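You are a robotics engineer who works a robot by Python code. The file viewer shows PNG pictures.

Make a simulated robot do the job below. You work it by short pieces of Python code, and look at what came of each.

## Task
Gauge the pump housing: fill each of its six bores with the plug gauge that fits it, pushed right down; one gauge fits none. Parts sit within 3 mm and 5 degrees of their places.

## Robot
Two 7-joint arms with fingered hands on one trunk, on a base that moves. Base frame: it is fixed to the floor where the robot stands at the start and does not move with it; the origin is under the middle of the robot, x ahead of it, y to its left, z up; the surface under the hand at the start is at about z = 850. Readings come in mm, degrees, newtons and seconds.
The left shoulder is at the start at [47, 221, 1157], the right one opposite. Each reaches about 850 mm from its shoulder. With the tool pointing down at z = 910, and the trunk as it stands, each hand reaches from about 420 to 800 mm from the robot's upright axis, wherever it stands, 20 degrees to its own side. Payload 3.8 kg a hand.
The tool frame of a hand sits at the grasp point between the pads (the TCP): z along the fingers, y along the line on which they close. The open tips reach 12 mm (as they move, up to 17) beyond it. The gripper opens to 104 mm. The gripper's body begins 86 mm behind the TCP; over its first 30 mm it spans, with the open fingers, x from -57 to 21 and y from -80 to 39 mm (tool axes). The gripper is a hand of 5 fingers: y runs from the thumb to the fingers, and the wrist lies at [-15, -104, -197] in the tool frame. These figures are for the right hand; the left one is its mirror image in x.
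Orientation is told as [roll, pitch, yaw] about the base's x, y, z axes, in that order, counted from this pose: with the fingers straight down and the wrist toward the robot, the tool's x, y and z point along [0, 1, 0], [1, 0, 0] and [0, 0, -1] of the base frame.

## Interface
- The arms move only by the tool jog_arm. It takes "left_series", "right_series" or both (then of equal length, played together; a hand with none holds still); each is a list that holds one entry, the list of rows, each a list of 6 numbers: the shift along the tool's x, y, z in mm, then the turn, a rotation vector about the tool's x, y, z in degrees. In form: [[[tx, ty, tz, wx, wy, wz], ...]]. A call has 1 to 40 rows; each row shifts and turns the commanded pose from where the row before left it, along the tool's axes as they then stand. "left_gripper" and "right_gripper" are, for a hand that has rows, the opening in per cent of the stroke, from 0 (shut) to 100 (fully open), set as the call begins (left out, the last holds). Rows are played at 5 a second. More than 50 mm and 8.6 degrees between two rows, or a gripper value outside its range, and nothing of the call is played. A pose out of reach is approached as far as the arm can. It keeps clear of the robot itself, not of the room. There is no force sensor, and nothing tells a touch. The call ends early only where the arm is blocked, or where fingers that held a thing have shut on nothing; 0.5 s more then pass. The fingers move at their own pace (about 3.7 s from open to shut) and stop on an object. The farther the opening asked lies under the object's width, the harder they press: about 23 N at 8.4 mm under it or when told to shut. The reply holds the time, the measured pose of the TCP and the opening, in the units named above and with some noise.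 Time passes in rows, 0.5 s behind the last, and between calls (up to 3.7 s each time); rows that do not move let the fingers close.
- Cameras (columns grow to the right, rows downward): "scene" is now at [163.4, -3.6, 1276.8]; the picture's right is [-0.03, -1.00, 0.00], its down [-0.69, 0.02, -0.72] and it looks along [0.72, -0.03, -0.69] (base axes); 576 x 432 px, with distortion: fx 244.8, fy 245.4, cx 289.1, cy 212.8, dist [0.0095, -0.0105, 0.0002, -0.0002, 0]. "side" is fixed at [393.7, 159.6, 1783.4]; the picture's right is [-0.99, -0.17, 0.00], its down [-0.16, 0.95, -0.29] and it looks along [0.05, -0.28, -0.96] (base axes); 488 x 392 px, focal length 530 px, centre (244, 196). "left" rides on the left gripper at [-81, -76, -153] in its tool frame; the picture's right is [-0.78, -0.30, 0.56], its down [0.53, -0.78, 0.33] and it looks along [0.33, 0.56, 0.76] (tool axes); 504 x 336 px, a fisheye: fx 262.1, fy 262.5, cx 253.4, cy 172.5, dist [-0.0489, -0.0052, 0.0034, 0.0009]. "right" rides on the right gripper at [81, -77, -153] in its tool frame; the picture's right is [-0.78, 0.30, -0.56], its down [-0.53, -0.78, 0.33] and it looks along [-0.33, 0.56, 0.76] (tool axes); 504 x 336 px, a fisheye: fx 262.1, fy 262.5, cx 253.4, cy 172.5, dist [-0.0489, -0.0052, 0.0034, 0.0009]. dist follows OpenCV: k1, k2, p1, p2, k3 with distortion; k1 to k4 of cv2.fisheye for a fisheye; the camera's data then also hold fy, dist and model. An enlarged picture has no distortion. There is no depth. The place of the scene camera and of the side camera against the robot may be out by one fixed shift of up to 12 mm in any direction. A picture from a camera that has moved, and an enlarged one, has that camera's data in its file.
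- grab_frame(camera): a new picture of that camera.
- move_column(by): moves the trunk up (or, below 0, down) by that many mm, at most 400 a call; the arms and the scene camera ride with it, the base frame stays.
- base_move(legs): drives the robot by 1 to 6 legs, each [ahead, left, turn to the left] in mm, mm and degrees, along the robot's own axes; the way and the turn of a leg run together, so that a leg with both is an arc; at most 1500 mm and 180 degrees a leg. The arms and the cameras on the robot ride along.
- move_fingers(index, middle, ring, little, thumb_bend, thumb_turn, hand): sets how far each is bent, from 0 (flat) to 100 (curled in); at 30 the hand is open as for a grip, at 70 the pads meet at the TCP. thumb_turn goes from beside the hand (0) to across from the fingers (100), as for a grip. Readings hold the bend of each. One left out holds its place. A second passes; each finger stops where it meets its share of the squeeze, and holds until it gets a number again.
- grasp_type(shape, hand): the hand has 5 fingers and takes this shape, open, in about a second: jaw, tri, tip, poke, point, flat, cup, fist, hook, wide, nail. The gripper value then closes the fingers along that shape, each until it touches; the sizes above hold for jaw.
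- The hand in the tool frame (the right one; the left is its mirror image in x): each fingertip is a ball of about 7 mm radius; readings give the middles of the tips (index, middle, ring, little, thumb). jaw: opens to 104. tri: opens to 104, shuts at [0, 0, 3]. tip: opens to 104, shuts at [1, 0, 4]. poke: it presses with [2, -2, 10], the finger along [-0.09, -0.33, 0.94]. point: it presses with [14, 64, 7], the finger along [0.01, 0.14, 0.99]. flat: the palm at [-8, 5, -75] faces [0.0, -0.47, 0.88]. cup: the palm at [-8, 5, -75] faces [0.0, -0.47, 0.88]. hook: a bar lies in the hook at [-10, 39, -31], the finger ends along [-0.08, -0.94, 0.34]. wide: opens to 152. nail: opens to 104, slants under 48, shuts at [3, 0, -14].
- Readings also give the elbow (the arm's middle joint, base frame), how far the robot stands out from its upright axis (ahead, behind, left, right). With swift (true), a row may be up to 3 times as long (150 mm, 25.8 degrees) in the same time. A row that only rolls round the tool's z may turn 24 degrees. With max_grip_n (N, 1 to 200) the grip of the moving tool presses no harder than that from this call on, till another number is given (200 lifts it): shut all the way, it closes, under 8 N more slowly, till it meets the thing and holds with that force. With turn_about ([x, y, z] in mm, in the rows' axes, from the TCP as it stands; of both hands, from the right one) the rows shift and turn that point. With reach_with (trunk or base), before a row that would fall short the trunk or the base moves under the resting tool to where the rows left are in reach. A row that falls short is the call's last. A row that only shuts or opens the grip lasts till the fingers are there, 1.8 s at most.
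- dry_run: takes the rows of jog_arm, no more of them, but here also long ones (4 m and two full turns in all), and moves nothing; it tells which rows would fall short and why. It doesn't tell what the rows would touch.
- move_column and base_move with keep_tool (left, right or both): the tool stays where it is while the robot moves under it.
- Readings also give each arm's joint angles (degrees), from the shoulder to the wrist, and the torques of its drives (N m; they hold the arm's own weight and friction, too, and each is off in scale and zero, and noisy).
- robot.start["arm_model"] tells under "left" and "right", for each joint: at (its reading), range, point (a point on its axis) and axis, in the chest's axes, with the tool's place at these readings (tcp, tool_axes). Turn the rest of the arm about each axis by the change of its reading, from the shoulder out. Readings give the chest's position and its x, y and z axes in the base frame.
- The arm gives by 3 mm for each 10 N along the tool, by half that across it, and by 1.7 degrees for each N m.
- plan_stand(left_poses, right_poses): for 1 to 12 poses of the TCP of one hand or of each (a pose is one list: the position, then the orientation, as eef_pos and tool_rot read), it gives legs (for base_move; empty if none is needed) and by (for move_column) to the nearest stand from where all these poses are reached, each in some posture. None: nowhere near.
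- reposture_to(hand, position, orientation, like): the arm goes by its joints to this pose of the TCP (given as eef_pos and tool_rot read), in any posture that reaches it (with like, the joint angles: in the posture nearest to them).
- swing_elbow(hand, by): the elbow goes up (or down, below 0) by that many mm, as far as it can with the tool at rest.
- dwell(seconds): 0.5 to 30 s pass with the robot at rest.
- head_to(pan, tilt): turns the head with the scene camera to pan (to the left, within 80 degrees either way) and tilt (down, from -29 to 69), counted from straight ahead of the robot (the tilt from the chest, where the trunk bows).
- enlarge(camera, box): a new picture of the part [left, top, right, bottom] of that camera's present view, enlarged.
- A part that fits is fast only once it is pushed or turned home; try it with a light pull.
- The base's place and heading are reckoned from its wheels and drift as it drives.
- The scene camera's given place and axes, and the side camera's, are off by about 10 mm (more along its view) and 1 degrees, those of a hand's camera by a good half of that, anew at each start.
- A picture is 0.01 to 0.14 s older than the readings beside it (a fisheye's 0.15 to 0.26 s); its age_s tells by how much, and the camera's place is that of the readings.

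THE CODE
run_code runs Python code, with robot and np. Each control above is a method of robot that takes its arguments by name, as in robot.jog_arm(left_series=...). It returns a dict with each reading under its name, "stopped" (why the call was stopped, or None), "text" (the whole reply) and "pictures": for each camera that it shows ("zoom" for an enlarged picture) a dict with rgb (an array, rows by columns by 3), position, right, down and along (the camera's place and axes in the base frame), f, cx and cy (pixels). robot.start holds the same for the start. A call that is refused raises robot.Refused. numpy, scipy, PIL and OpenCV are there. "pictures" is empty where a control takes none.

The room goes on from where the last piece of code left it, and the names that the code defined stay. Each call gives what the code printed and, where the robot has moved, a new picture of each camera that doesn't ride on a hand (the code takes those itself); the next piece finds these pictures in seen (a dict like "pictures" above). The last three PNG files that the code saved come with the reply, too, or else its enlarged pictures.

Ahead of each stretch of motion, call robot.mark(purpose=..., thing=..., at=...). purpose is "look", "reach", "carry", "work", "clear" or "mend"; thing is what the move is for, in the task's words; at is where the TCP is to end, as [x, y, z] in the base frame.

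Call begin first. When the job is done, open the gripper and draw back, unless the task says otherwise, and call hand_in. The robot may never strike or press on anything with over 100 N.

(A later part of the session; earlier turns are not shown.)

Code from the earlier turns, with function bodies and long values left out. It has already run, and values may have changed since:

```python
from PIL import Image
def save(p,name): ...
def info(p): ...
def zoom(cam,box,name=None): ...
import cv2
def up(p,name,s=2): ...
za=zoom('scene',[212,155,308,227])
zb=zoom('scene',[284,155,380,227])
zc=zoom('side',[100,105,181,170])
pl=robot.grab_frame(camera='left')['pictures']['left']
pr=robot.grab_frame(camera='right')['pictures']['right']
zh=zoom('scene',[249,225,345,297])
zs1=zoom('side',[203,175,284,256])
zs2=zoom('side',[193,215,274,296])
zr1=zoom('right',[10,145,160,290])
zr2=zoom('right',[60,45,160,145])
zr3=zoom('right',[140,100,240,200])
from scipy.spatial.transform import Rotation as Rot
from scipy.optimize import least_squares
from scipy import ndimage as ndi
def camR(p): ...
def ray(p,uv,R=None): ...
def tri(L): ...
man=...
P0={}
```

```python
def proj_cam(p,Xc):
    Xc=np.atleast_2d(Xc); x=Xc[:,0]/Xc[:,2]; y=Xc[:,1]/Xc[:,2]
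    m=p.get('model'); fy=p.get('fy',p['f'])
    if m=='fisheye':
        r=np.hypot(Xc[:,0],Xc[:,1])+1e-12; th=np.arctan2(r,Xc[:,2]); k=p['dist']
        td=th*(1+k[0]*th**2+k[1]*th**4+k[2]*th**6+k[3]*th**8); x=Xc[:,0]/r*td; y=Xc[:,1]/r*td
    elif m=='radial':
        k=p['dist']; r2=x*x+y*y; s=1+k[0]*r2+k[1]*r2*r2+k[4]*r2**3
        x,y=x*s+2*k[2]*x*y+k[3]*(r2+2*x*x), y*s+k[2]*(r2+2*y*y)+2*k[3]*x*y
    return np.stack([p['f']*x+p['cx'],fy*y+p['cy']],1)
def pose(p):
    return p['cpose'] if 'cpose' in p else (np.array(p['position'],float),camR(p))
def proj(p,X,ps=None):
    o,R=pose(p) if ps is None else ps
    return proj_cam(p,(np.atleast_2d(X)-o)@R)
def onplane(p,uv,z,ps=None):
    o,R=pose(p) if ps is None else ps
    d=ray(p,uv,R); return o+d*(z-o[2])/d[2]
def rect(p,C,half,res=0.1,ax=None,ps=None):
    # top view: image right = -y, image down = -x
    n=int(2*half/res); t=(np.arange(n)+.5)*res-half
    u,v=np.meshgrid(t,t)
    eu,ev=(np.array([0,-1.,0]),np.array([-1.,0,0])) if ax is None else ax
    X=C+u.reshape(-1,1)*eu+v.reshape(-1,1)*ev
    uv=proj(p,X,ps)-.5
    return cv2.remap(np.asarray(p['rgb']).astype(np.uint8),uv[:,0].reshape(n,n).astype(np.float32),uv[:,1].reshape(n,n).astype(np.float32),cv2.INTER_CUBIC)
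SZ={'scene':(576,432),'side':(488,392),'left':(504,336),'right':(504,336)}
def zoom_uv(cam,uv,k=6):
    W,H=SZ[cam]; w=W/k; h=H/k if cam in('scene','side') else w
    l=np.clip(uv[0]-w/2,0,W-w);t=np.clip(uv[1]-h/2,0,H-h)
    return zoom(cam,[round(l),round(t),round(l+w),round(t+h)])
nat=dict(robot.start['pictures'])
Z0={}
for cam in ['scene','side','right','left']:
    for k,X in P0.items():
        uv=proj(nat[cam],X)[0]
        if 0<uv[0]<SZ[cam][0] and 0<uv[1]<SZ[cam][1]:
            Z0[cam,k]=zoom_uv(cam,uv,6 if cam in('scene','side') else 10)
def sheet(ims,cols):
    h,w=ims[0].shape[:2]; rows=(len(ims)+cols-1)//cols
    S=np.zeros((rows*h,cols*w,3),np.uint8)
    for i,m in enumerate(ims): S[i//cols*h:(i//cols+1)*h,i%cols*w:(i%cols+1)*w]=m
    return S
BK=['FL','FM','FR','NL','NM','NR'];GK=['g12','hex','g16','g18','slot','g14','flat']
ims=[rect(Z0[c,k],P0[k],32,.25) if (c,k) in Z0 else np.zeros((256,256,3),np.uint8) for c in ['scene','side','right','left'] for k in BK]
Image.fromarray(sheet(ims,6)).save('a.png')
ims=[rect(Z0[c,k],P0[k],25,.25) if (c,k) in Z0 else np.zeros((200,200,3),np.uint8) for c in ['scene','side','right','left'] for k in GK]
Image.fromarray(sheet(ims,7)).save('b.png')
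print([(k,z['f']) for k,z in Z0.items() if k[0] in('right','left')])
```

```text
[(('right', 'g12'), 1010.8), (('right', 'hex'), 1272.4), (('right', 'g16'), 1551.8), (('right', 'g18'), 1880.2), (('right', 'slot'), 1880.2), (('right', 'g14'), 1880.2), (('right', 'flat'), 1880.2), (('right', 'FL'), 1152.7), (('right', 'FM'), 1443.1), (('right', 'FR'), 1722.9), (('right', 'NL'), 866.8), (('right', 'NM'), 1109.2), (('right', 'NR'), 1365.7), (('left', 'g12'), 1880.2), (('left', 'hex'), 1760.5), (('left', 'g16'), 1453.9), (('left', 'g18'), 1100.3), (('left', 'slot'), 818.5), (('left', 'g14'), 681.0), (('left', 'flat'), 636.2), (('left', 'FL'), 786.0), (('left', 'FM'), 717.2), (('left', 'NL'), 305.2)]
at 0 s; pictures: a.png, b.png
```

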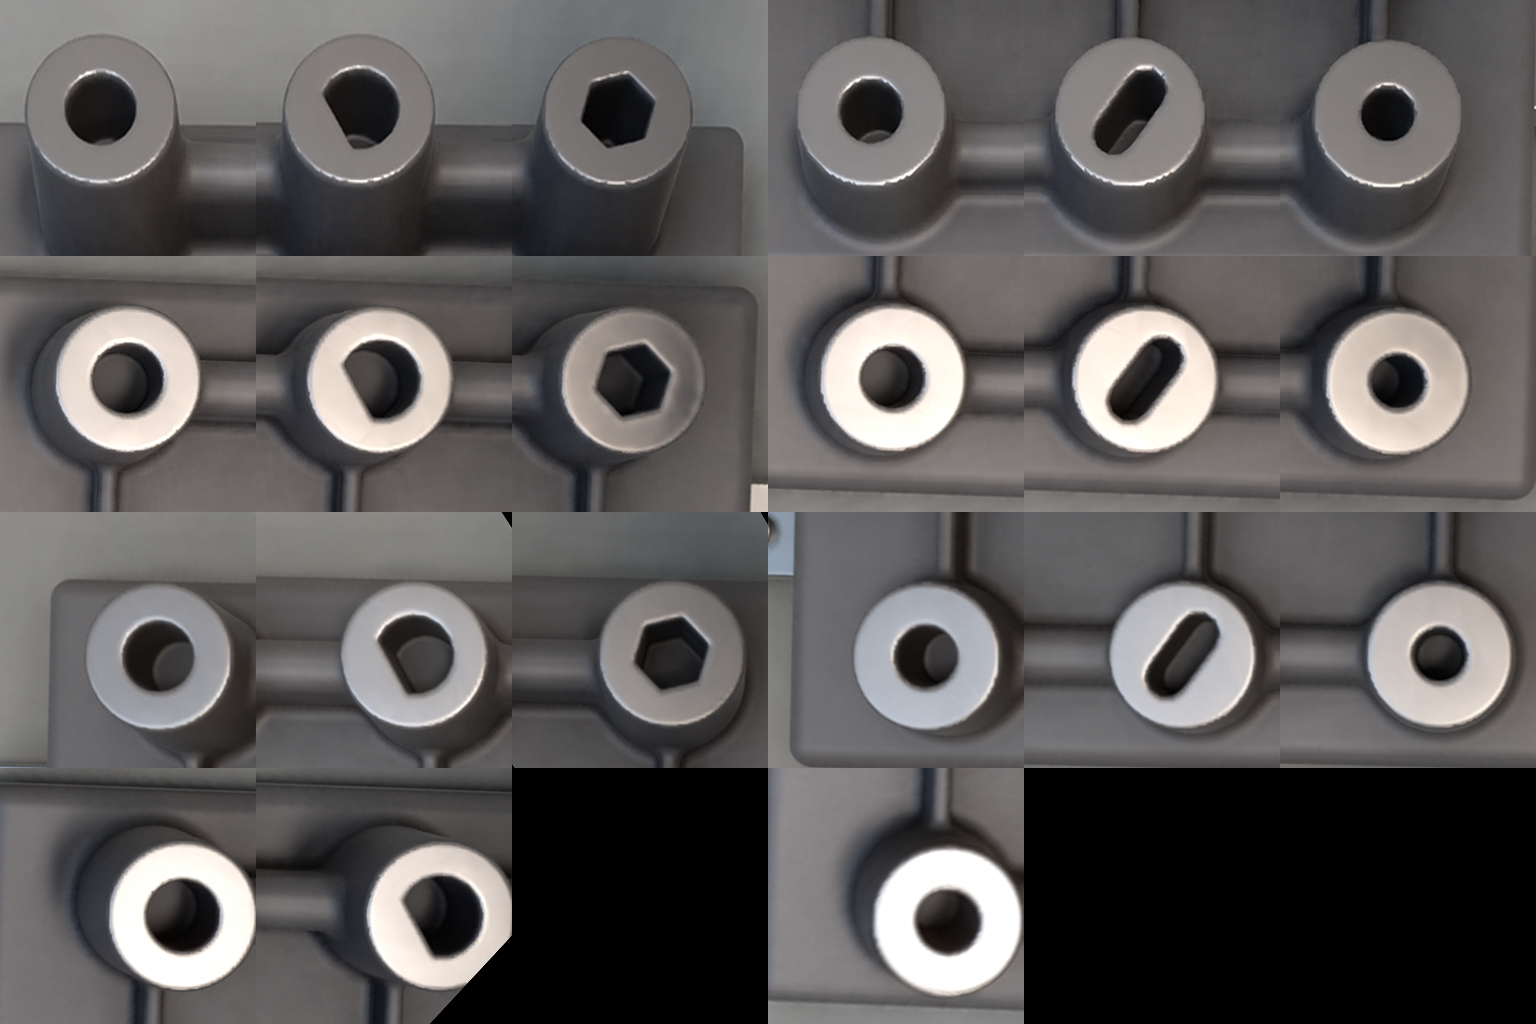

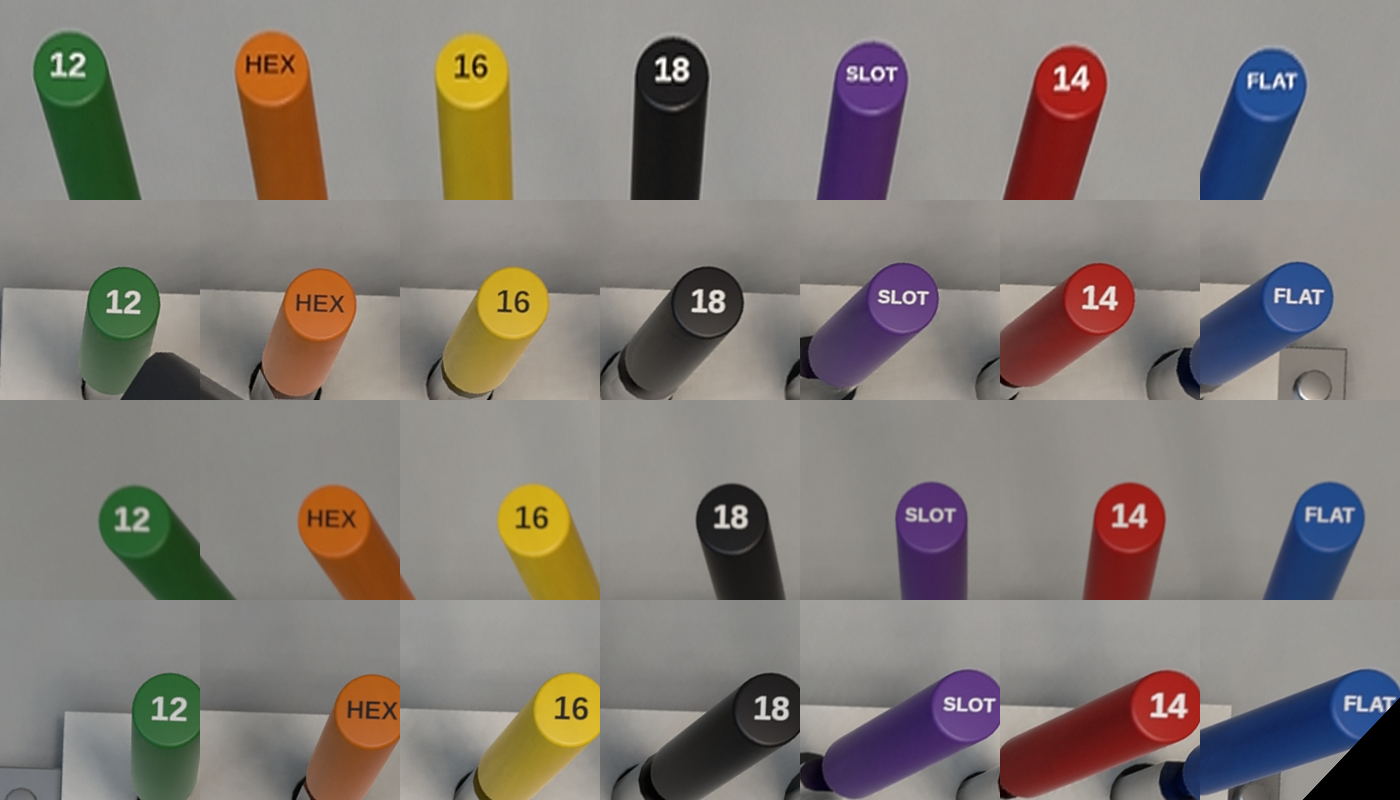

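```python
def sample(p,X,ps=None,sig=0.8):
    key='_f%.1f'%sig
    if key not in p: p[key]=cv2.GaussianBlur(np.asarray(p['rgb']).astype(np.float32),(0,0),sig)
    sh=X.shape[:-1]; uv=(proj(p,X.reshape(-1,3),ps)-.5)
    H,W=p['rgb'].shape[:2]
    out=np.stack([ndi.map_coordinates(p[key][...,c],[uv[:,1],uv[:,0]],order=1,cval=np.nan) for c in range(3)],-1)
    return out.reshape(sh+(3,))
def edges(p,Pts,Nrm,w,ps=None,sign=0,step=0.04):
    t=np.arange(-w,w+1e-6,step)
    S=sample(p,Pts[:,None,:]+t[None,:,None]*Nrm[:,None,:],ps)
    bad=np.isnan(S).any((1,2)); S=np.nan_to_num(S)
    G=ndi.gaussian_filter1d(S,2.5,axis=1,order=1,mode='nearest')
    g=np.linalg.norm(G,axis=2) if sign==0 else sign*G.mean(2)
    i=g.argmax(1); s=g.max(1)/step
    ok=(~bad)&(i>0)&(i<len(t)-1)
    return Pts+t[i][:,None]*Nrm,ok,s
def fit_circle(p,C,r,a0=0,a1=360,ws=(2.5,1.2,0.7),ps=None,sign=0,fixr=False):
    C=np.array(C,float); a=np.radians(np.arange(a0,a1,3.)); N=np.stack([np.cos(a),np.sin(a),0*a],1)
    for w in ws:
        E,ok,s=edges(p,C+r*N,N,w,ps,sign)
        E=E[ok]
        f=lambda q:np.hypot(E[:,0]-q[0],E[:,1]-q[1])-(r if fixr else q[2])
        q=least_squares(f,[C[0],C[1],r],loss='cauchy',f_scale=0.15).x
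        C=np.array([q[0],q[1],C[2]]); r=q[2]
    return C,r,np.median(np.abs(f(q))),ok.mean()
bi={'scene':[(101,108),(359,109),(618,110),(871,111),(1130,111),(1388,112)],'side':[(127,379),(379,379),(632,380),(892,378),(1145,380),(1398,381)],'right':[(158,656),(414,655),(671,653),(926,656),(1182,654),(1439,654)],'left':[(183,915),(440,916),None,(948,920),None,None]}
gi={'scene':[(70,68),(272,68),(471,70),(672,73),(871,77),(1070,81),(1271,84)],'side':[(123,303),(320,304),(513,303),(708,302),(903,299),(1099,299),(1298,297)],'right':[(134,521),(334,520),(533,519),(732,519),(931,517),(1130,517),(1329,516)],'left':[(169,709),(372,710),(571,709),(771,709),(968,705),(1167,706),None]}
OBS=[]
for ri,c in enumerate(['scene','side','right','left']):
    for j,k in enumerate(BK):
        if bi[c][j] is None: continue
        u,v=bi[c][j];u=(u-256*j-128)*.25;v=(v-256*ri-128)*.25
        p=Z0[c,k];C,r,e,fr=fit_circle(p,P0[k]+[-v,-u,0],18.2,ws=(1.2,.8));print(c,k,C,round(r,2),round(e,3),round(fr,2))
        OBS.append((c,k,p,proj(p,C)[0]))
    for j,k in enumerate(GK):
        if gi[c][j] is None: continue
        u,v=gi[c][j];u=(u-200*j-100)*.25;v=(v-200*ri-100)*.25
        p=Z0[c,k];C=P0[k]+[-v,-u,0];d=C-p['position'];a=np.degrees(np.arctan2(d[1],d[0]))
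        C,r,e,fr=fit_circle(p,C,8.9,a-88,a+89,ws=(1.2,.8));print(c,k,C,round(r,2),round(e,3),round(fr,2))
        OBS.append((c,k,p,proj(p,C)[0]))
```

```text
scene FL [476.52  37.19 894.78] 18.71 0.1 1.0
scene FM [474.26 -30.91 896.53] 18.64 0.091 1.0
scene FR [471.23 -98.43 899.11] 18.53 0.142 1.0
scene NL [408.64  38.22 878.3 ] 18.54 0.086 1.0
scene NM [406.54 -29.89 880.19] 18.5 0.085 1.0
scene NR [404.17 -97.3  882.84] 18.4 0.08 1.0
scene g12 [655.51 128.78 929.6 ] 9.08 0.066 1.0
scene hex [653.65  74.38 930.53] 9.09 0.047 1.0
scene g16 [649.96  20.05 932.77] 9.04 0.058 1.0
scene g18 [646.61 -33.77 934.72] 8.99 0.056 1.0
scene slot [641.83 -86.71 937.84] 8.92 0.045 1.0
scene g14 [ 638.26 -139.11  940.04] 8.84 0.051 1.0
scene flat [ 634.81 -190.82  942.33] 8.76 0.067 1.0
side FL [472.68  30.48 894.78] 17.87 0.081 1.0
side FM [470.1  -36.02 896.53] 17.81 0.088 1.0
side FR [ 467.71 -102.07  899.11] 17.87 0.076 1.0
side NL [405.78  32.94 878.3 ] 17.85 0.091 1.0
side NM [403.44 -33.57 880.19] 17.8 0.123 1.0
side NR [400.99 -99.68 882.84] 17.62 0.122 1.0
side g12 [646.79 115.3  929.6 ] 9.09 0.033 1.0
side hex [644.52  62.32 930.53] 9.11 0.029 1.0
side g16 [641.83   9.7  932.77] 9.02 0.035 1.0
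side g18 [639.38 -42.6  934.72] 9.02 0.033 1.0
side slot [636.59 -94.38 937.84] 9.02 0.037 1.0
side g14 [ 633.97 -146.01  940.04] 8.96 0.035 1.0
side flat [ 631.41 -197.34  942.33] 8.95 0.031 1.0
right FL [467.42  22.66 894.78] 18.1 0.075 1.0
right FM [465.63 -44.63 896.53] 18.08 0.041 1.0
right FR [ 463.52 -111.75  899.11] 18.01 0.075 1.0
right NL [400.14  24.38 878.3 ] 18.02 0.081 1.0
right NM [398.63 -42.99 880.19] 18.02 0.08 1.0
right NR [ 396.79 -110.12  882.84] 17.87 0.096 1.0
right g12 [642.11 112.51 929.6 ] 9.07 0.038 1.0
right hex [640.34  58.8  930.53] 9.07 0.034 1.0
right g16 [637.53   4.59 932.77] 9.01 0.002 1.0
right g18 [635.08 -48.67 934.72] 8.98 0.004 1.0
right slot [ 631.78 -101.57  937.84] 8.97 0.014 1.0
right g14 [ 629.13 -153.71  940.04] 8.86 0.028 1.0
right flat [ 626.47 -205.29  942.33] 8.81 0.035 1.0
left FL [466.55  16.74 894.78] 18.21 0.104 1.0
left FM [464.02 -51.36 896.53] 18.12 0.116 0.82
left NL [398.1   19.09 878.3 ] 18.28 0.138 1.0
left g12 [644.96 103.83 929.6 ] 9.41 0.007 1.0
left hex [642.76  49.31 930.53] 9.39 0.01 1.0
left g16 [640.17  -4.66 932.77] 9.29 0.004 1.0
left g18 [637.56 -58.25 934.72] 9.24 0.007 1.0
left slot [ 634.75 -110.73  937.84] 9.18 0.035 1.0
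left g14 [ 632.04 -162.97  940.04] 9.1 0.037 1.0
at 0 s; pictures: none, as the robot has not moved
```

```python
CAMS=['scene','side','right','left']
def corr(p,e):
    R=camR(p); return np.array(p['position'])+R@e[:3], R@Rot.from_rotvec(np.radians(e[3:])).as_matrix()
KEYS=BK+GK
def unpack(q):
    E={c:q[6*i:6*i+6] for i,c in enumerate(CAMS)}; zz=q[24:27]
    P={k:np.r_[q[27+2*i:29+2*i],zz[0] if k[0]=='F' else zz[1] if k[0]=='N' else zz[2]] for i,k in enumerate(KEYS)}
    return E,P
PRI={'scene':[8,8,11,.6,.6,.6],'side':[8,8,11,.6,.6,.6],'right':[3,3,4,.35,.35,.35],'left':[3,3,4,.35,.35,.35]}
def res(q):
    E,P=unpack(q);r=[]
    for c,k,p,uv in OBS:
        o,R=corr(p,E[c]);d=ray(p,uv,R);r+=list(np.cross(P[k]-o,d)/.15)
    for c in CAMS:r+=list(E[c]/PRI[c])
    return np.array(r)
q0=np.r_[np.zeros(24),897,880,935,np.concatenate([P0[k][:2] for k in KEYS])]
s=least_squares(res,q0,loss='soft_l1',f_scale=3);E,P=unpack(s.x)
sd=np.sqrt(np.diag(np.linalg.inv(s.jac.T@s.jac)))
for c in CAMS:print(c,E[c])
for k in KEYS:print(k,P[k])
print(sd[24:31])
rr=res(s.x)[:3*len(OBS)].reshape(-1,3)*.15
print([(o[0],o[1],round(float(np.linalg.norm(r)),2)) for o,r in zip(OBS,rr)])
print([np.linalg.norm(P[a]-P[b]).round(2) for a,b in zip(GK,GK[1:])],[np.linalg.norm((P[a]-P[b])[:2]).round(2) for a,b in [('FL','FM'),('FM','FR'),('NL','NM'),('NM','NR'),('FL','NL'),('FM','NM'),('FR','NR')]])
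```

```text
scene [10.21  2.48  0.27  0.2   0.37  0.76]
side [ 1.97 -3.12  0.58  0.3   0.14 -0.35]
right [ 1.14 -2.33 -3.18 -0.05  0.    0.45]
left [ 0.92  1.86  3.41 -0.35 -0.35 -0.07]
FL [468.33  23.53 904.21]
FM [466.31 -42.81 904.21]
FR [ 464.4  -109.3   904.21]
NL [402.    25.52 888.44]
NM [400.03 -40.75 888.44]
NR [ 397.98 -107.17  888.44]
g12 [638.98 108.9  942.5 ]
hex [637.39  56.63 942.5 ]
g16 [635.79   4.26 942.5 ]
g18 [634.21 -48.05 942.5 ]
slot [ 632.69 -100.41  942.5 ]
g14 [ 631.06 -152.74  942.5 ]
flat [ 629.57 -205.1   942.5 ]
[6.39 6.57 6.03 2.9  2.19 2.9  2.26]
[('scene', 'FL', 0.04), ('scene', 'FM', 0.03), ('scene', 'FR', 0.13), ('scene', 'NL', 0.02), ('scene', 'NM', 0.05), ('scene', 'NR', 0.13), ('scene', 'g12', 0.03), ('scene', 'hex', 0.01), ('scene', 'g16', 0.04), ('scene', 'g18', 0.09), ('scene', 'slot', 0.06), ('scene', 'g14', 0.04), ('scene', 'flat', 0.1), ('side', 'FL', 0.03), ('side', 'FM', 0.02), ('side', 'FR', 0.1), ('side', 'NL', 0.07), ('side', 'NM', 0.01), ('side', 'NR', 0.07), ('side', 'g12', 0.01), ('side', 'hex', 0.05), ('side', 'g16', 0.06), ('side', 'g18', 0.03), ('side', 'slot', 0.02), ('side', 'g14', 0.03), ('side', 'flat', 0.04), ('right', 'FL', 0.08), ('right', 'FM', 0.15), ('right', 'FR', 0.01), ('right', 'NL', 0.11), ('right', 'NM', 0.04), ('right', 'NR', 0.09), ('right', 'g12', 0.01), ('right', 'hex', 0.06), ('right', 'g16', 0.07), ('right', 'g18', 0.03), ('right', 'slot', 0.05), ('right', 'g14', 0.03), ('right', 'flat', 0.04), ('left', 'FL', 0.03), ('left', 'FM', 0.15), ('left', 'NL', 0.09), ('left', 'g12', 0.04), ('left', 'hex', 0.02), ('left', 'g16', 0.09), ('left', 'g18', 0.02), ('left', 'slot', 0.04), ('left', 'g14', 0.04)]
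[np.float64(52.3), np.float64(52.39), np.float64(52.34), np.float64(52.38), np.float64(52.35), np.float64(52.38)] [np.float64(66.37), np.float64(66.52), np.float64(66.3), np.float64(66.45), np.float64(66.36), np.float64(66.3), np.float64(66.45)]
at 0 s; pictures: none, as the robot has not moved
```

```python
def res2(q):
    E,P=unpack(q)
    return np.r_[res(q),(np.linalg.norm(P['g12']-P['flat'])-312)/.1]
s=least_squares(res2,s.x,loss='soft_l1',f_scale=3);E,P=unpack(s.x)
for c in CAMS:print(c,E[c])
for k in KEYS:print(k,P[k])
for (c,k),p in Z0.items(): p['cpose']=corr(p,E[c])
for k,r0 in [('FL',8.6),('NL',7.6),('NR',6.6)]:
    for c in CAMS:
        if (c,k) in Z0:
            C,r,e,fr=fit_circle(Z0[c,k],P[k],r0,ws=(1.5,.8));print(k,c,(C-P[k])[:2],'dia',round(2*r,2),round(e,2))
ims=[rect(Z0[c,k],P[k],15,.08) for c in ['scene','side','right'] for k in ['FL','FM','FR','NM']]
Image.fromarray(sheet(ims,4)).save('a.png')
def vrect(p,C,half,res):
    o,_=pose(p);d=C-o;d[2]=0;d/=np.linalg.norm(d)
    return rect(p,C,half,res,ax=(np.cross(d,[0,0,1.]),np.array([0,0,-1.])))
nat2={c:dict(nat[c],cpose=corr(nat[c],E[c])) for c in CAMS}
ZB={}
for c in CAMS:
    for k in ['hex','slot','flat','g16']:
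        C=P[k]-[0,0,65];uv=proj(nat2[c],C)[0]
        z=zoom_uv(c,uv,6 if c in('scene','side') else 10);z['cpose']=corr(z,E[c]);ZB[c,k]=z
ims=[rect(ZB[c,k],P[k]-[0,0,58],30,.18) for c in CAMS for k in ['hex','slot','flat','g16']]
Image.fromarray(sheet(ims,4)).save('b.png')
```

```text
scene [10.07  1.05  1.15  0.21  0.37  0.76]
side [ 2.05 -3.23  3.72  0.3   0.14 -0.35]
right [ 0.82 -2.94 -3.62 -0.04  0.01  0.45]
left [ 1.5   1.9   2.72 -0.35 -0.33 -0.08]
FL [467.95  23.4  907.22]
FM [465.93 -42.49 907.22]
FR [ 464.04 -108.53  907.22]
NL [402.06  25.37 891.54]
NM [400.11 -40.45 891.54]
NR [ 398.08 -106.42  891.54]
g12 [637.43 108.2  945.27]
hex [635.84  56.28 945.27]
g16 [634.26   4.27 945.27]
g18 [632.69 -47.69 945.27]
slot [631.18 -99.7  945.27]
g14 [ 629.56 -151.67  945.27]
flat [ 628.08 -203.66  945.27]
FL scene [-0.09  0.04] dia 17.36 0.04
FL side [0.27 0.02] dia 17.79 0.07
FL right [0.15 0.  ] dia 17.55 0.04
FL left [0.08 0.04] dia 18.16 0.06
NL scene [0.09 0.07] dia 15.39 0.08
NL side [-0.04  0.07] dia 16.29 0.06
NL right [0.19 0.02] dia 15.59 0.09
NL left [ 0.05 -0.06] dia 15.9 0.12
NR scene [0.1  0.01] dia 13.25 0.07
NR side [0.17 0.13] dia 14.19 0.08
NR right [ 0.24 -0.02] dia 13.59 0.12
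at 0 s; pictures: a.png, b.png
```

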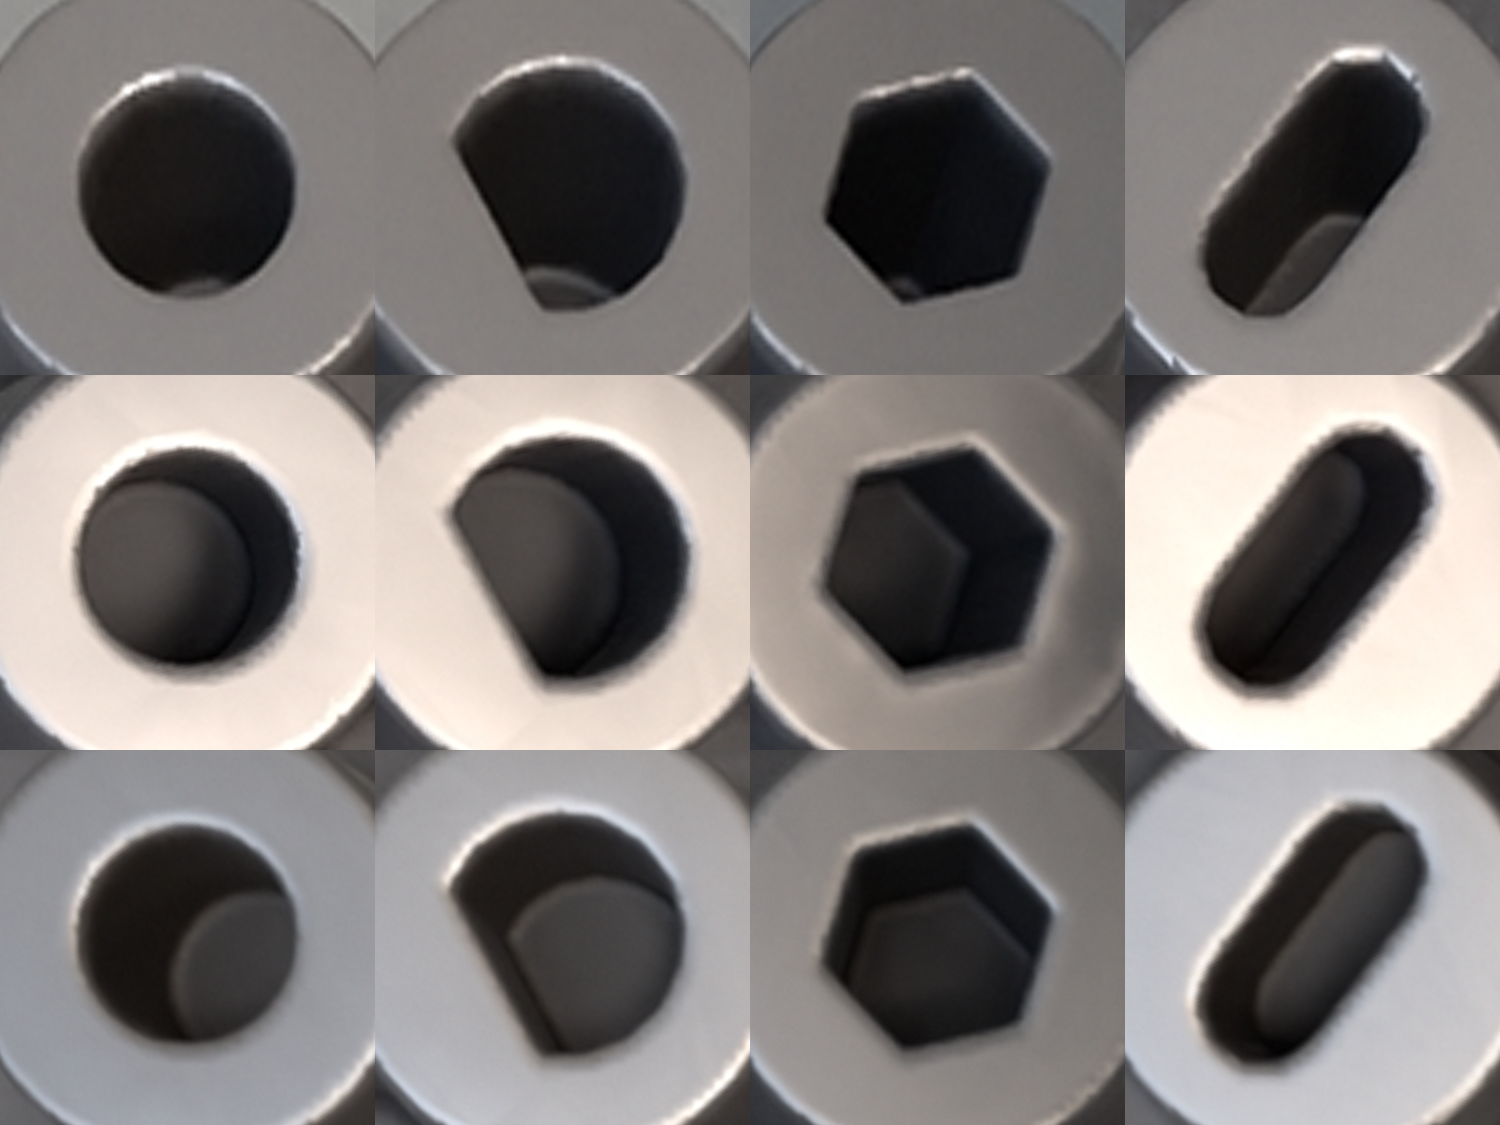

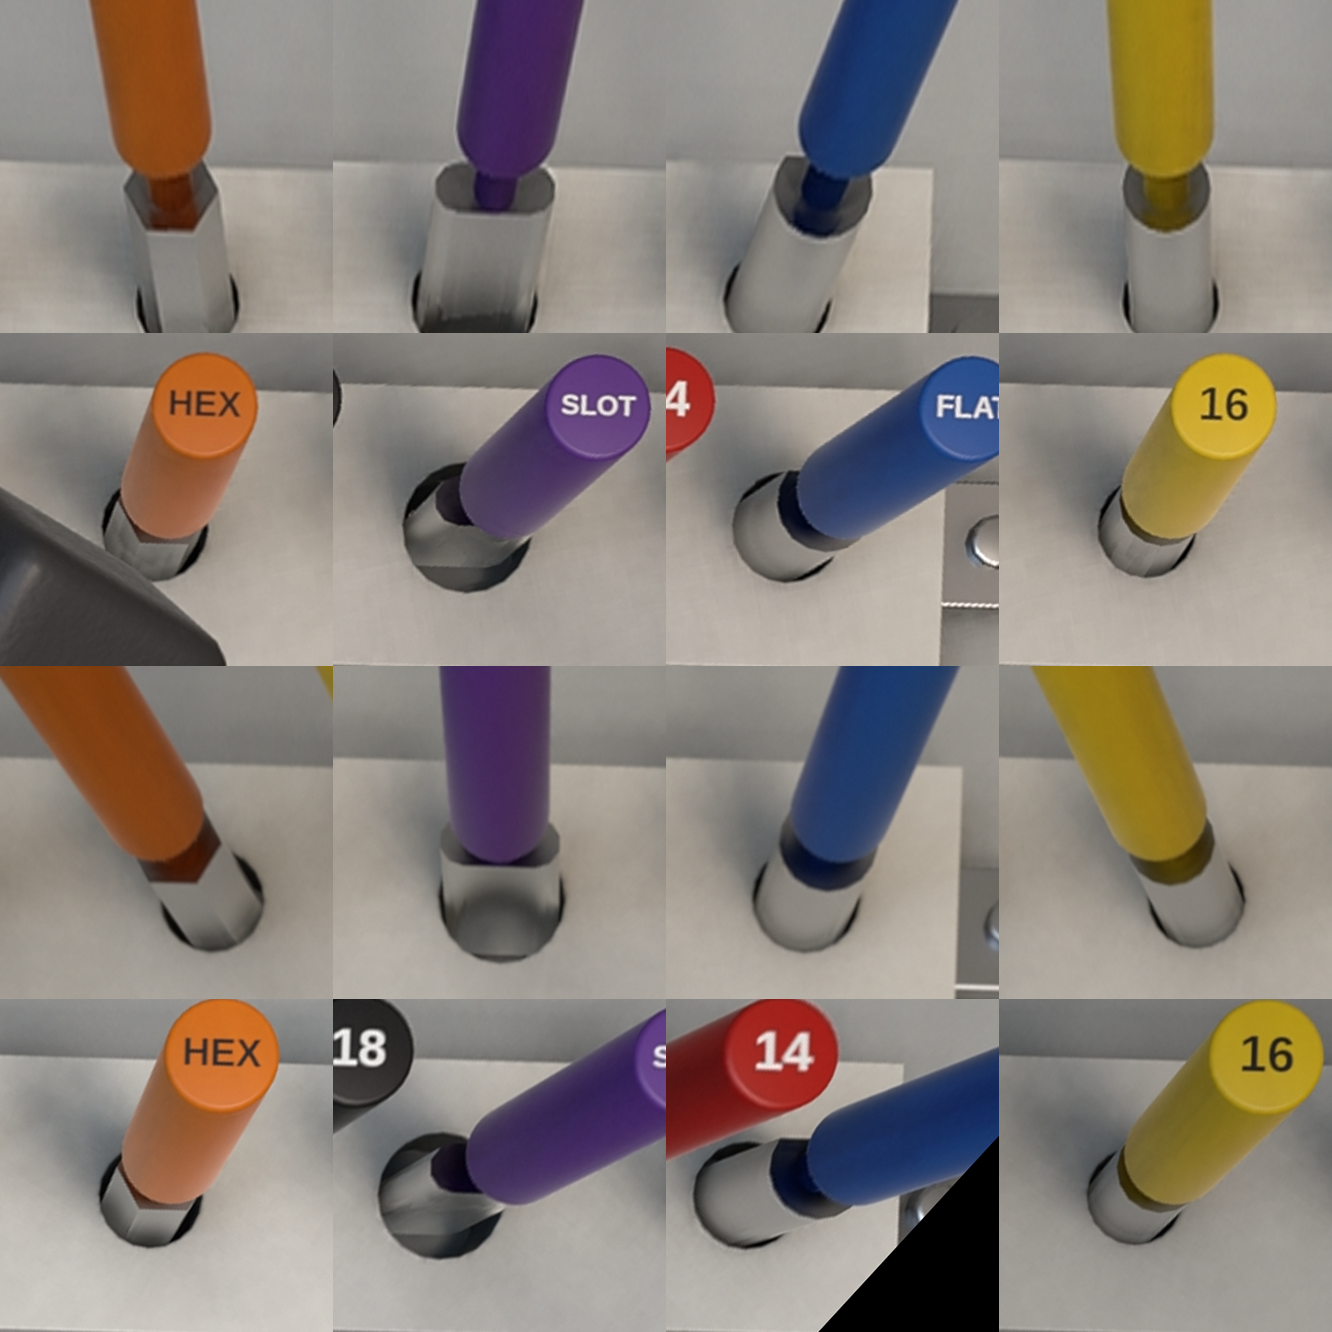

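```python
def z_of(p,C,axy):
    o,_=pose(p);d=C-o;t=np.dot(axy[:2]-o[:2],d[:2])/np.dot(d[:2],d[:2]);X=o+t*d
    return X[2],t,np.linalg.norm(X[:2]-axy[:2])
def az(p,C):
    d=C-pose(p)[0];return np.degrees(np.arctan2(d[1],d[0]))
for c in ['scene','right']:
    p=ZB[c,'g16'];A=P['g16'];a=az(p,A)+180
    for nm,z,r in [('handle bottom',893,8.7),('plug top',883,8),('rack top',866,8.8)]:
        C,rr,e,fr=fit_circle(p,np.r_[A[:2],z],r,a-75,a+76,ws=(1.8,1,.6));zz,t,er=z_of(p,C,A);print(c,nm,round(zz,1),'dia',round(2*rr*t,2),round(er,2),round(e,2))
# bore floors
for k,r in [('FL',8.3),('NL',7.3),('NR',6.3)]:
    for c in ['side','right']:
        p=Z0[c,k];A=P[k];a=az(p,A)
        C,rr,e,fr=fit_circle(p,A-[0,0,20],r,a-70,a+71,ws=(1.,.6));zz,t,er=z_of(p,C,A);print(k,c,'floor depth',round(A[2]-zz,1),'dia',round(2*rr*t,2),round(er,2),round(e,2))
def fit_line(p,C,ang,d,L,w=(1.2,.6)):
    for ww in w:
        n=np.array([np.cos(np.radians(ang)),np.sin(np.radians(ang)),0]);t=np.array([-n[1],n[0],0]);s=np.linspace(-L,L,41)
        Ee,ok,_=edges(p,C+d*n+s[:,None]*t,np.tile(n,(41,1)),ww)
        y=(Ee[ok]-C)@n;x=s[ok]
        q=least_squares(lambda q:q[0]*x+q[1]-y,[0,d],loss='cauchy',f_scale=.1).x
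        ang-=np.degrees(np.arctan(q[0]));d=q[1]
    return round(ang,2),round(d,2)
for c in ['scene','side','right']:
    print(c,'flat',fit_line(Z0[c,'FM'],P['FM'],118.6,6.5,6))
    print(c,'hex',[tuple(map(float,np.round(np.array(fit_line(Z0[c,'FR'],P['FR'],14.8+60*i,8.2,3.5))-[60*i,0],2))) for i in range(6)])
    print(c,'slot',fit_line(Z0[c,'NM'],P['NM'],55,5.5,5.5),fit_line(Z0[c,'NM'],P['NM'],235,5.5,5.5))
ims=[rect(ZB[c,k],np.r_[P[k][:2],883],15,.08) for c in ['scene','right','left'] for k in ['hex','slot','flat','g16']]
Image.fromarray(sheet(ims,4)).save('b.png')
```

```text
scene handle bottom 892.8 dia 17.38 0.05 0.07
scene plug top 884.2 dia 16.09 0.05 0.05
scene rack top 866.0 dia 18.29 0.03 0.04
right handle bottom 893.3 dia 17.67 0.14 0.04
right plug top 884.6 dia 15.76 0.2 0.04
right rack top 866.3 dia 18.08 0.28 0.04
FL side floor depth 16.8 dia 15.2 0.32 0.02
FL right floor depth 18.1 dia 15.24 0.25 0.07
NL side floor depth 30.1 dia 16.95 0.22 0.17
NL right floor depth 18.4 dia 13.28 0.38 0.04
NR side floor depth 16.6 dia 10.72 0.49 0.04
NR right floor depth 144.4 dia 23.79 0.53 0.16
scene flat (np.float64(117.67), np.float64(6.15))
scene hex [(13.95, 8.1), (14.42, 8.16), (12.66, 8.45), (13.31, 8.51), (13.34, 8.2), (13.19, 7.98)]
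scene slot (np.float64(53.21), np.float64(5.12)) (np.float64(233.79), np.float64(5.15))
side flat (np.float64(118.52), np.float64(6.51))
side hex [(14.59, 8.6), (11.4, 8.39), (14.03, 8.07), (11.48, 8.13), (13.56, 8.43), (12.96, 8.6)]
side slot (np.float64(52.99), np.float64(5.64)) (np.float64(233.29), np.float64(5.2))
right flat (np.float64(118.18), np.float64(6.22))
right hex [(13.59, 8.38), (12.19, 8.43), (12.93, 8.25), (13.07, 8.27), (13.51, 8.36), (13.09, 8.36)]
right slot (np.float64(53.27), np.float64(5.33)) (np.float64(232.63), np.float64(5.14))
at 0 s; pictures: b.png
```

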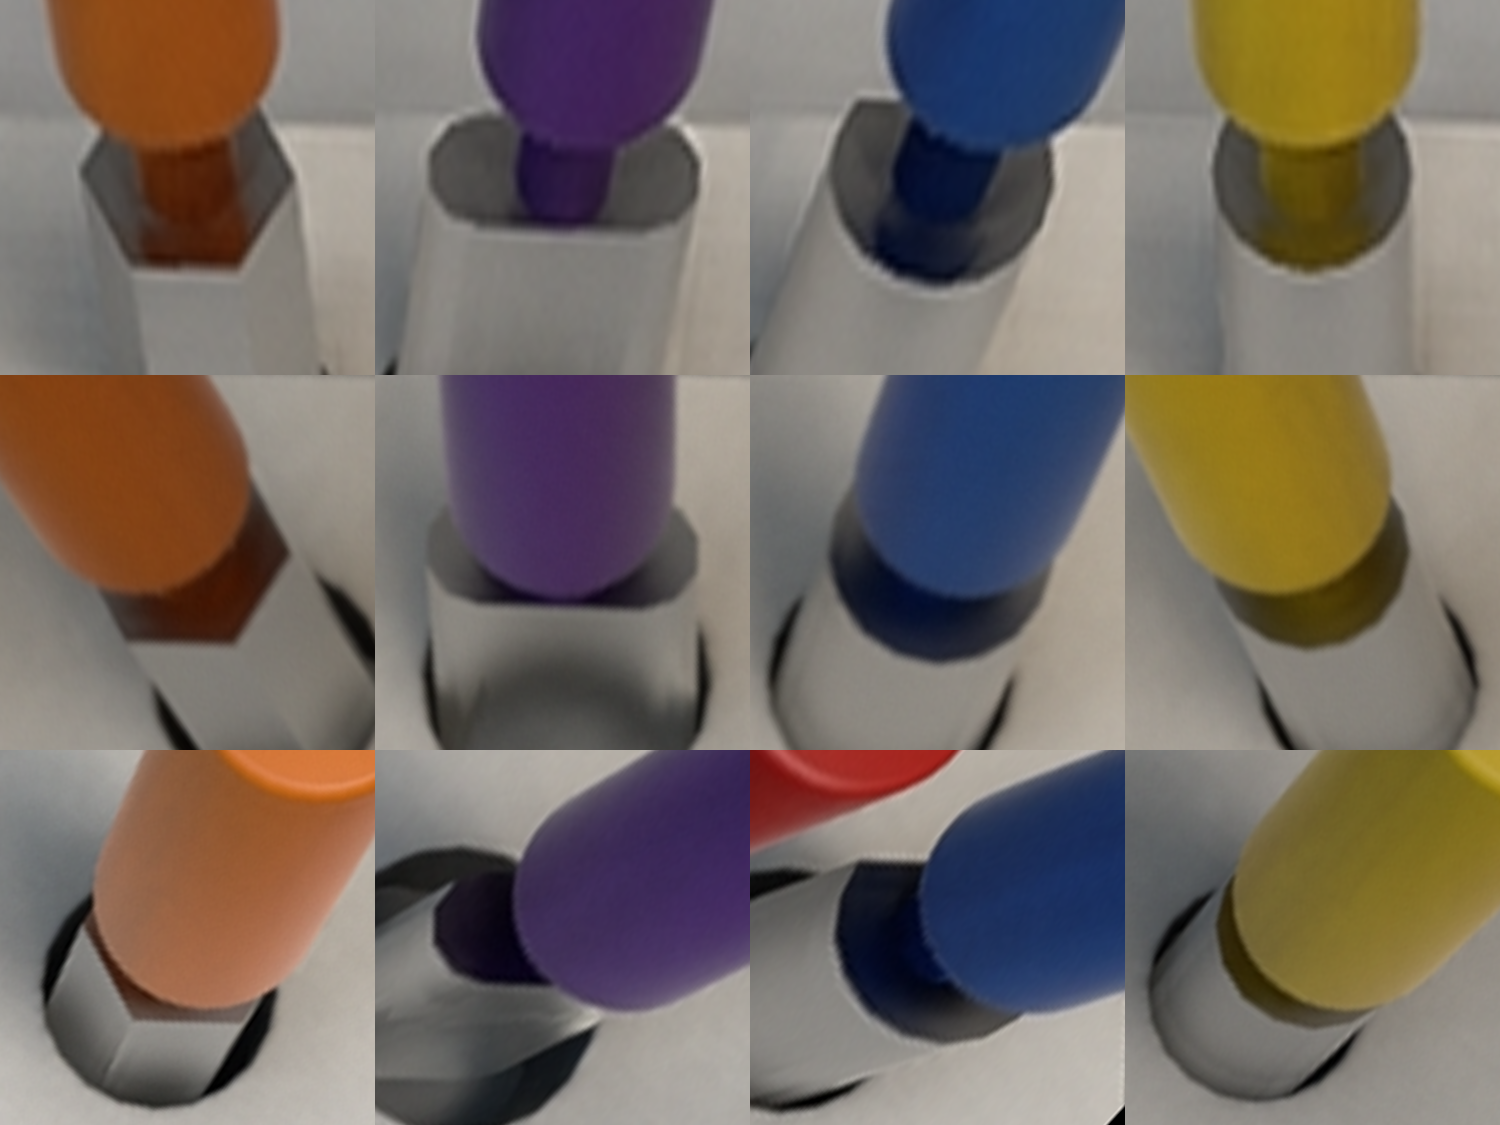

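```python
R0=np.array([[0,1,0],[1,0,0],[0,0,-1.]]).T
def Rt(rpy): return Rot.from_euler('xyz',rpy,degrees=True).as_matrix()@R0
def rpy(R): return Rot.from_matrix(R@R0.T).as_euler('xyz',degrees=True)
def row(p0,Ra,p1,Rb): return [float(v) for v in np.r_[Ra.T@(np.array(p1)-p0),np.degrees(Rot.from_matrix(Ra.T@Rb).as_rotvec())]]
cmd={'right':(np.array(robot.start['right_eef_pos'],float),Rt([0,0,0])),'left':(np.array(robot.start['left_eef_pos'],float),Rt([0,0,0]))}
def dry(ps,hand='right'):
    p,R=cmd[hand];rows=[]
    for q,y in ps:
        Rb=Rt([0,0,y]);rows.append(row(p,R,q,Rb));p,R=np.array(q,float),Rb
    return robot.dry_run(**{hand+'_series':[rows]})['text']
def job(g,b,y0,y1):
    G=P[g]-[0,0,16];B=P[b]+[0,0,56]
    return [(G+[0,0,50],y0),(G,y0),(G+[0,0,70],y0),(B+[0,0,50],y1),(B,y1),(B+[0,0,50],y1)]
for a in [('g14','NL',20,20),('slot','NM',0,55),('g12','NR',30,20),('flat','FM',-35,85),('g16','FL',20,20),('hex','FR',15,30)]:
    print(a,dry(job(*a)))
```

```text
('g14', 'NL', 20, 20) every row is in reach
right fingertips at the last pose, as now bent (base frame): [[454.0, 50.0, 995.0], [461.0, 34.0, 994.0], [467.0, 18.0, 998.0], [470.0, 4.0, 1017.0], [346.0, 4.0, 996.0]]
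('slot', 'NM', 0, 55) every row is in reach
right fingertips at the last pose, as now bent (base frame): [[428.0, 10.0, 995.0], [442.0, 1.0, 994.0], [456.0, -9.0, 998.0], [468.0, -19.0, 1017.0], [366.0, -90.0, 996.0]]
('g12', 'NR', 30, 20) every row is in reach
right fingertips at the last pose, as now bent (base frame): [[450.0, -82.0, 995.0], [457.0, -97.0, 994.0], [463.0, -113.0, 998.0], [466.0, -128.0, 1017.0], [342.0, -128.0, 996.0]]
('flat', 'FM', -35, 85) right hand would fall short: row 4, 5, 6 (row 4: joint 7 at its end (1 is at the shoulder); short by 66.0 mm and 36.0 degrees; another posture of the arm reaches the last pose; with reach_with the robot looks for a place from which the rows are in reach)
right fingertips at the last pose, as now bent (base frame): [[465.0, 15.0, 1010.0], [482.0, 14.0, 1009.0], [498.0, 13.0, 1013.0], [513.0, 10.0, 1032.0], [460.0, -102.0, 1011.0]]
('g16', 'FL', 20, 20) every row is in reach
right fingertips at the last pose, as now bent (base frame): [[520.0, 48.0, 1010.0], [527.0, 32.0, 1009.0], [533.0, 16.0, 1013.0], [536.0, 2.0, 1032.0], [412.0, 2.0, 1011.0]]
('hex', 'FR', 15, 30) every row is in reach
right fingertips at the last pose, as now bent (base frame): [[511.0, -75.0, 1010.0], [520.0, -89.0, 1009.0], [529.0, -104.0, 1013.0], [534.0, -118.0, 1032.0], [412.0, -139.0, 1011.0]]
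at 0 s; pictures: scene, side
```

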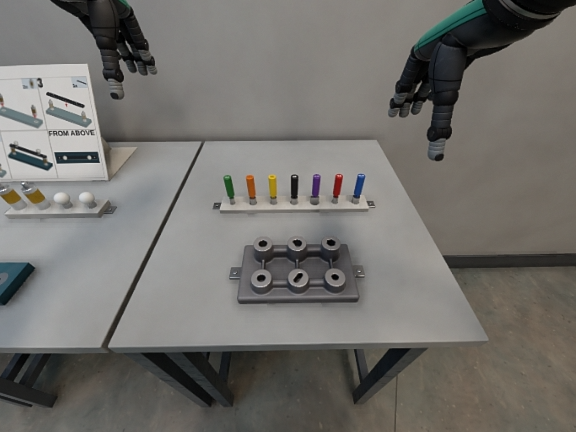

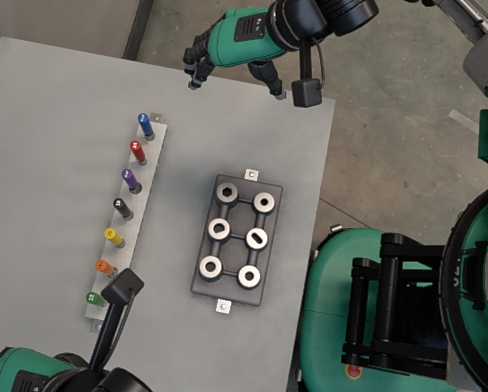

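```python
for y0 in [-45,-55,-65,-75,-85,-95]:
    print(y0,dry(job('flat','FM',y0,y0+120)).split('\n')[0])
for y0 in [-30,-45,-60,-75,-90]:
    print('L',y0,dry(job('flat','FM',y0,y0+120),'left').split('\n')[0])
AM=robot.start['arm_model']
def fk(q,hand='right',chest=None):
    m=AM[hand];R=np.eye(3);t=np.zeros(3);pts=[]
    for i in range(7):
        a=np.array(m['axis'][i]);p=np.array(m['point'][i]);pts.append(R@p+t)
        Ri=Rot.from_rotvec(a/np.linalg.norm(a)*np.radians(q[i]-m['at'][i])).as_matrix();t=R@(p-Ri@p)+t;R=R@Ri
    cp,cA=chest if chest else (np.array(robot.start['chest position']),np.array(robot.start['chest axes']).T)
    return cp+cA@(R@m['tcp']+t),cA@R@np.array(m['tool_axes']).T,[cp+cA@x for x in pts]
print(fk(AM['right']['at'])[:2])
def ik(p,R,q0,hand='right'):
    rg=np.array(AM[hand]['range'])
    def f(q):
        a,B,_=fk(q,hand);return np.r_[a-p,5*np.degrees(Rot.from_matrix(B.T@R).as_rotvec()),.02*(q-q0)]
    s=least_squares(f,np.clip(q0,rg[:,0]+.01,rg[:,1]-.01),bounds=(rg[:,0],rg[:,1]));return s.x,np.linalg.norm(s.fun[:6])
def sim(ps,q=None):
    q=np.array(AM['right']['at']) if q is None else q;p,R,_=fk(q);y=rpy(R)[2]
    for b,yb in ps:
        for t in np.linspace(0,1,8)[1:]: q,e=ik(p+(b-p)*t,Rt([0,0,y+(yb-y)*t]),q)
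        p,y=b,yb;print(b,yb,q.round(0),round(e,1),'elbow',fk(q)[2][3].round(0))
    return q
for a in [('g14','NL',10,10),('flat','FM',-70,50)]:
    j=job(*a);sim([j[1],j[4]])
```

```text
-45 right hand would fall short: row 4, 5, 6 (row 4: joint 7 at its end (1 is at the shoulder); short by 39.0 mm and 22.0 degrees; another posture of the arm reaches the last pose; with reach_with the robot looks for a place from which the rows are in reach)
-55 right hand would fall short: row 4, 5, 6 (row 4: joint 7 at its end (1 is at the shoulder); short by 15.0 mm and 9.0 degrees; another posture of the arm reaches the last pose; with reach_with the robot looks for a place from which the rows are in reach)
-65 every row is in reach
-75 every row is in reach
-85 every row is in reach
-95 every row is in reach
L -30 left hand would fall short: row 4, 5, 6 (row 4: the arm would meet the other arm; short by 212.0 mm and 111.0 degrees; the last pose is in reach with the trunk moved by 50.0 mm; with reach_with the robot looks for a place from which the rows are in reach)
L -45 left hand would fall short: row 4, 5, 6 (row 4: the arm would meet the other arm; short by 132.0 mm and 69.0 degrees; the last pose is in reach with the trunk moved by 50.0 mm; with reach_with the robot looks for a place from which the rows are in reach)
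L -60 left hand would fall short: row 1, 2, 3 (row 1: joint 2 at its end (1 is at the shoulder); short by 13.0 mm and 2.0 degrees; another posture of the arm reaches the last pose; with reach_with the robot looks for a place from which the rows are in reach)
L -75 left hand would fall short: row 1, 2, 3 (row 1: the arm is stretched; short by 38.0 mm and 6.0 degrees; another posture of the arm reaches the last pose; with reach_with the robot looks for a place from which the rows are in reach)
L -90 left hand would fall short: row 1, 2, 3, 4 (row 1: the arm is stretched; short by 65.0 mm and 13.0 degrees; another posture of the arm reaches the last pose; with reach_with the robot looks for a place from which the rows are in reach)
(array([ 458.46, -189.4 , 1136.18]), array([[-0.,  1.,  0.],
       [ 1.,  0.,  0.],
       [ 0., -0., -1.]]))
[ 629.56 -151.67  929.27] 10 [  71.   38.  -58.   89. -132.   72. -147.] 0.0 elbow [ 273. -381. 1061.]
[402.06  25.37 947.54] 10 [  67.   24.  -68.  127. -146.  104. -109.] 0.0 elbow [ 293. -316. 1029.]
[ 628.08 -203.66  929.27] -70 [  79.   22.  -64.   69. -150.  111.  -79.] 0.0 elbow [ 317. -305. 1079.]
[465.93 -42.49 963.22] 50 [  72.   45.  -62.  117. -112.   71. -164.] 0.0 elbow [ 255. -410. 1074.]
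at 0 s; pictures: scene, side
```

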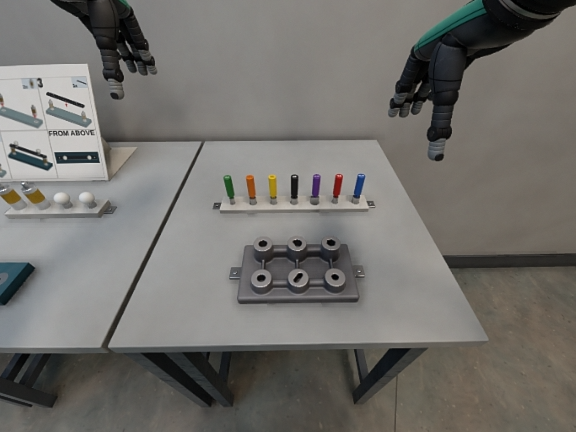

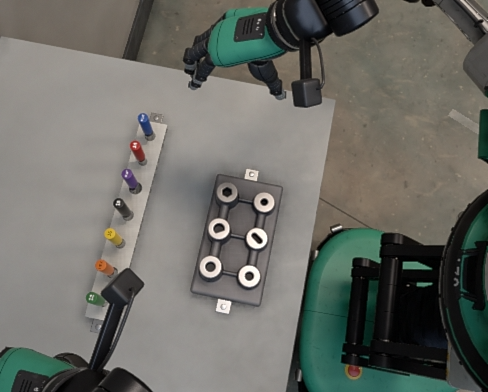

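```python
from scipy.spatial.transform import Slerp
LOG=[];last={}
def show(r,keys=('right_eef_pos','right_tool_rot','right_gripper_width','right_joint angles','chest position')):
    print('t',r.get('clock'),'stopped',r['stopped'],*[f"| {k.replace('right_','')} {r.get(k)}" for k in keys])
def plan(wps,v=36,w=7.0,acc=14,blend=30,hand='right'):
    # rows along a polyline with rounded corners; v mm/row, w deg/row
    pts=[cmd[hand][0]]+[np.array(a,float) for a,b in wps]
    ang=[rpy(cmd[hand][1])]+[np.array(b if np.ndim(b) else [0,0,b],float) for a,b in wps]
    Q=[np.r_[a,b] for a,b in zip(pts,ang)];D=[Q[0]]
    def lin(b):
        a=D[-1];D.extend(a+(b-a)*t for t in np.linspace(0,1,40)[1:])
    for i in range(1,len(Q)-1):
        la=np.linalg.norm((Q[i]-Q[i-1])[:3])+1e-9;lb=np.linalg.norm((Q[i+1]-Q[i])[:3])+1e-9
        bl=blend[i-1] if np.ndim(blend) else blend
        A=Q[i]+(Q[i-1]-Q[i])*min(.5,bl/la);B=Q[i]+(Q[i+1]-Q[i])*min(.5,1.5*bl/lb);lin(A)
        D.extend((1-t)**2*A+2*t*(1-t)*Q[i]+t*t*B for t in np.linspace(0,1,30)[1:])
    lin(Q[-1]);D=np.array(D);d=np.diff(D,axis=0)
    s=np.r_[0,np.cumsum(np.maximum(np.linalg.norm(d[:,:3],axis=1),np.linalg.norm(d[:,3:],axis=1)*v/w)+1e-9)]
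    n=1
    while True:
        i=np.arange(n);st=np.minimum(v,acc*(np.minimum(i,n-1-i)+.6))
        if st.sum()>=s[-1]:break
        n+=1
    ss=np.cumsum(st)/st.sum()*s[-1]
    return [(x[:3],Rt(x[3:])) for x in np.stack([np.interp(ss,s,D[:,j]) for j in range(6)],1)]
def play(poses,grip=None,hand='right',dryrun=False,quiet=False,**kw):
    global last
    p,R=cmd[hand];rows=[]
    for q,B in poses: rows.append(row(p,R,q,B));p,R=q,B
    if dryrun: return robot.dry_run(**{hand+'_series':[rows]})['text']
    a={hand+'_series':[rows]}
    if grip is not None:a[hand+'_gripper']=grip
    r=robot.jog_arm(**a,**kw);cmd[hand]=(np.array(p),R);last=r;LOG.append((cmd[hand],{k:v for k,v in r.items() if k!='pictures'}))
    if not quiet: print('rows',len(rows),'cmd',p,rpy(R));show(r)
    return r
def go(wps,grip=None,v=36,w=7.,acc=14,blend=30,**kw): return play(plan(wps,v,w,acc,blend),grip,**kw)
def mark(pu,th,at): robot.mark(purpose=pu,thing=th,at=[round(float(x),1) for x in at])
mark('reach','plug gauge 14',P['g14']-[0,0,16])
r=robot.grasp_type(shape='tri',hand='right');print(r['text'])
up(robot.grab_frame(camera='right')['pictures']['right'],'a.png')
up(zoom('scene',[360,20,520,170]),'b.png')
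```

```text
clock: 0.9
left_eef_pos: [587.1, 200.7, 1162.1]
left_tool_rot: [0.0, 0.0, 0.0]
left_gripper_width: 103.5
left_shape: jaw
left_bend: [30.0, 30.0, 30.0, 30.0, 30.0, 97.0]
left_fingertips: [[-6.0, 58.3, 3.5], [11.1, 58.5, 3.6], [27.7, 59.8, -0.2], [43.4, 57.1, -19.1], [-0.3, -59.2, 2.0]]
left_joint angles: [87.5, 34.6, -39.4, 90.2, 51.4, -105.4, 33.0]
left_joint torques: [12.66, -0.64, 4.68, 2.3, -0.38, 0.89, 0.04]
left_elbow: [299.0, 370.5, 1135.4]
right_eef_pos: [459.5, -188.7, 1135.5]
right_tool_rot: [0.0, 0.0, -0.1]
right_gripper_width: 102.1
right_shape: tri
right_bend: [31.0, 30.0, 92.0, 92.0, 30.0, 97.0]
right_fingertips: [[8.5, 58.0, 2.8], [-8.9, 59.5, 4.1], [-24.8, -8.1, -49.9], [-36.5, -10.2, -55.1], [0.3, -58.5, 2.0]]
right_joint angles: [84.3, 52.7, -41.9, 121.9, -112.1, 107.7, -126.7]
right_joint torques: [13.8, 0.11, 6.36, -0.58, -0.5, -0.44, 0.17]
right_elbow: [240.7, -440.4, 1136.4]
trunk travel left (down, up): [-234.0, 222.0]
robot x, y, heading: [-0.1, 1.0, -0.2]
stands out: [663.0, 330.0, 451.0, 519.0]
chest position: [7.2, 0.2, 1162.9]
chest axes: [[0.9915, 0.0, -0.1301], [0.0, 1.0, 0.0], [0.1301, 0.0, 0.9915]]
head pan, tilt: [-1.9, 36.2]
at 1 s; pictures: scene, side, a.png, b.png
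```

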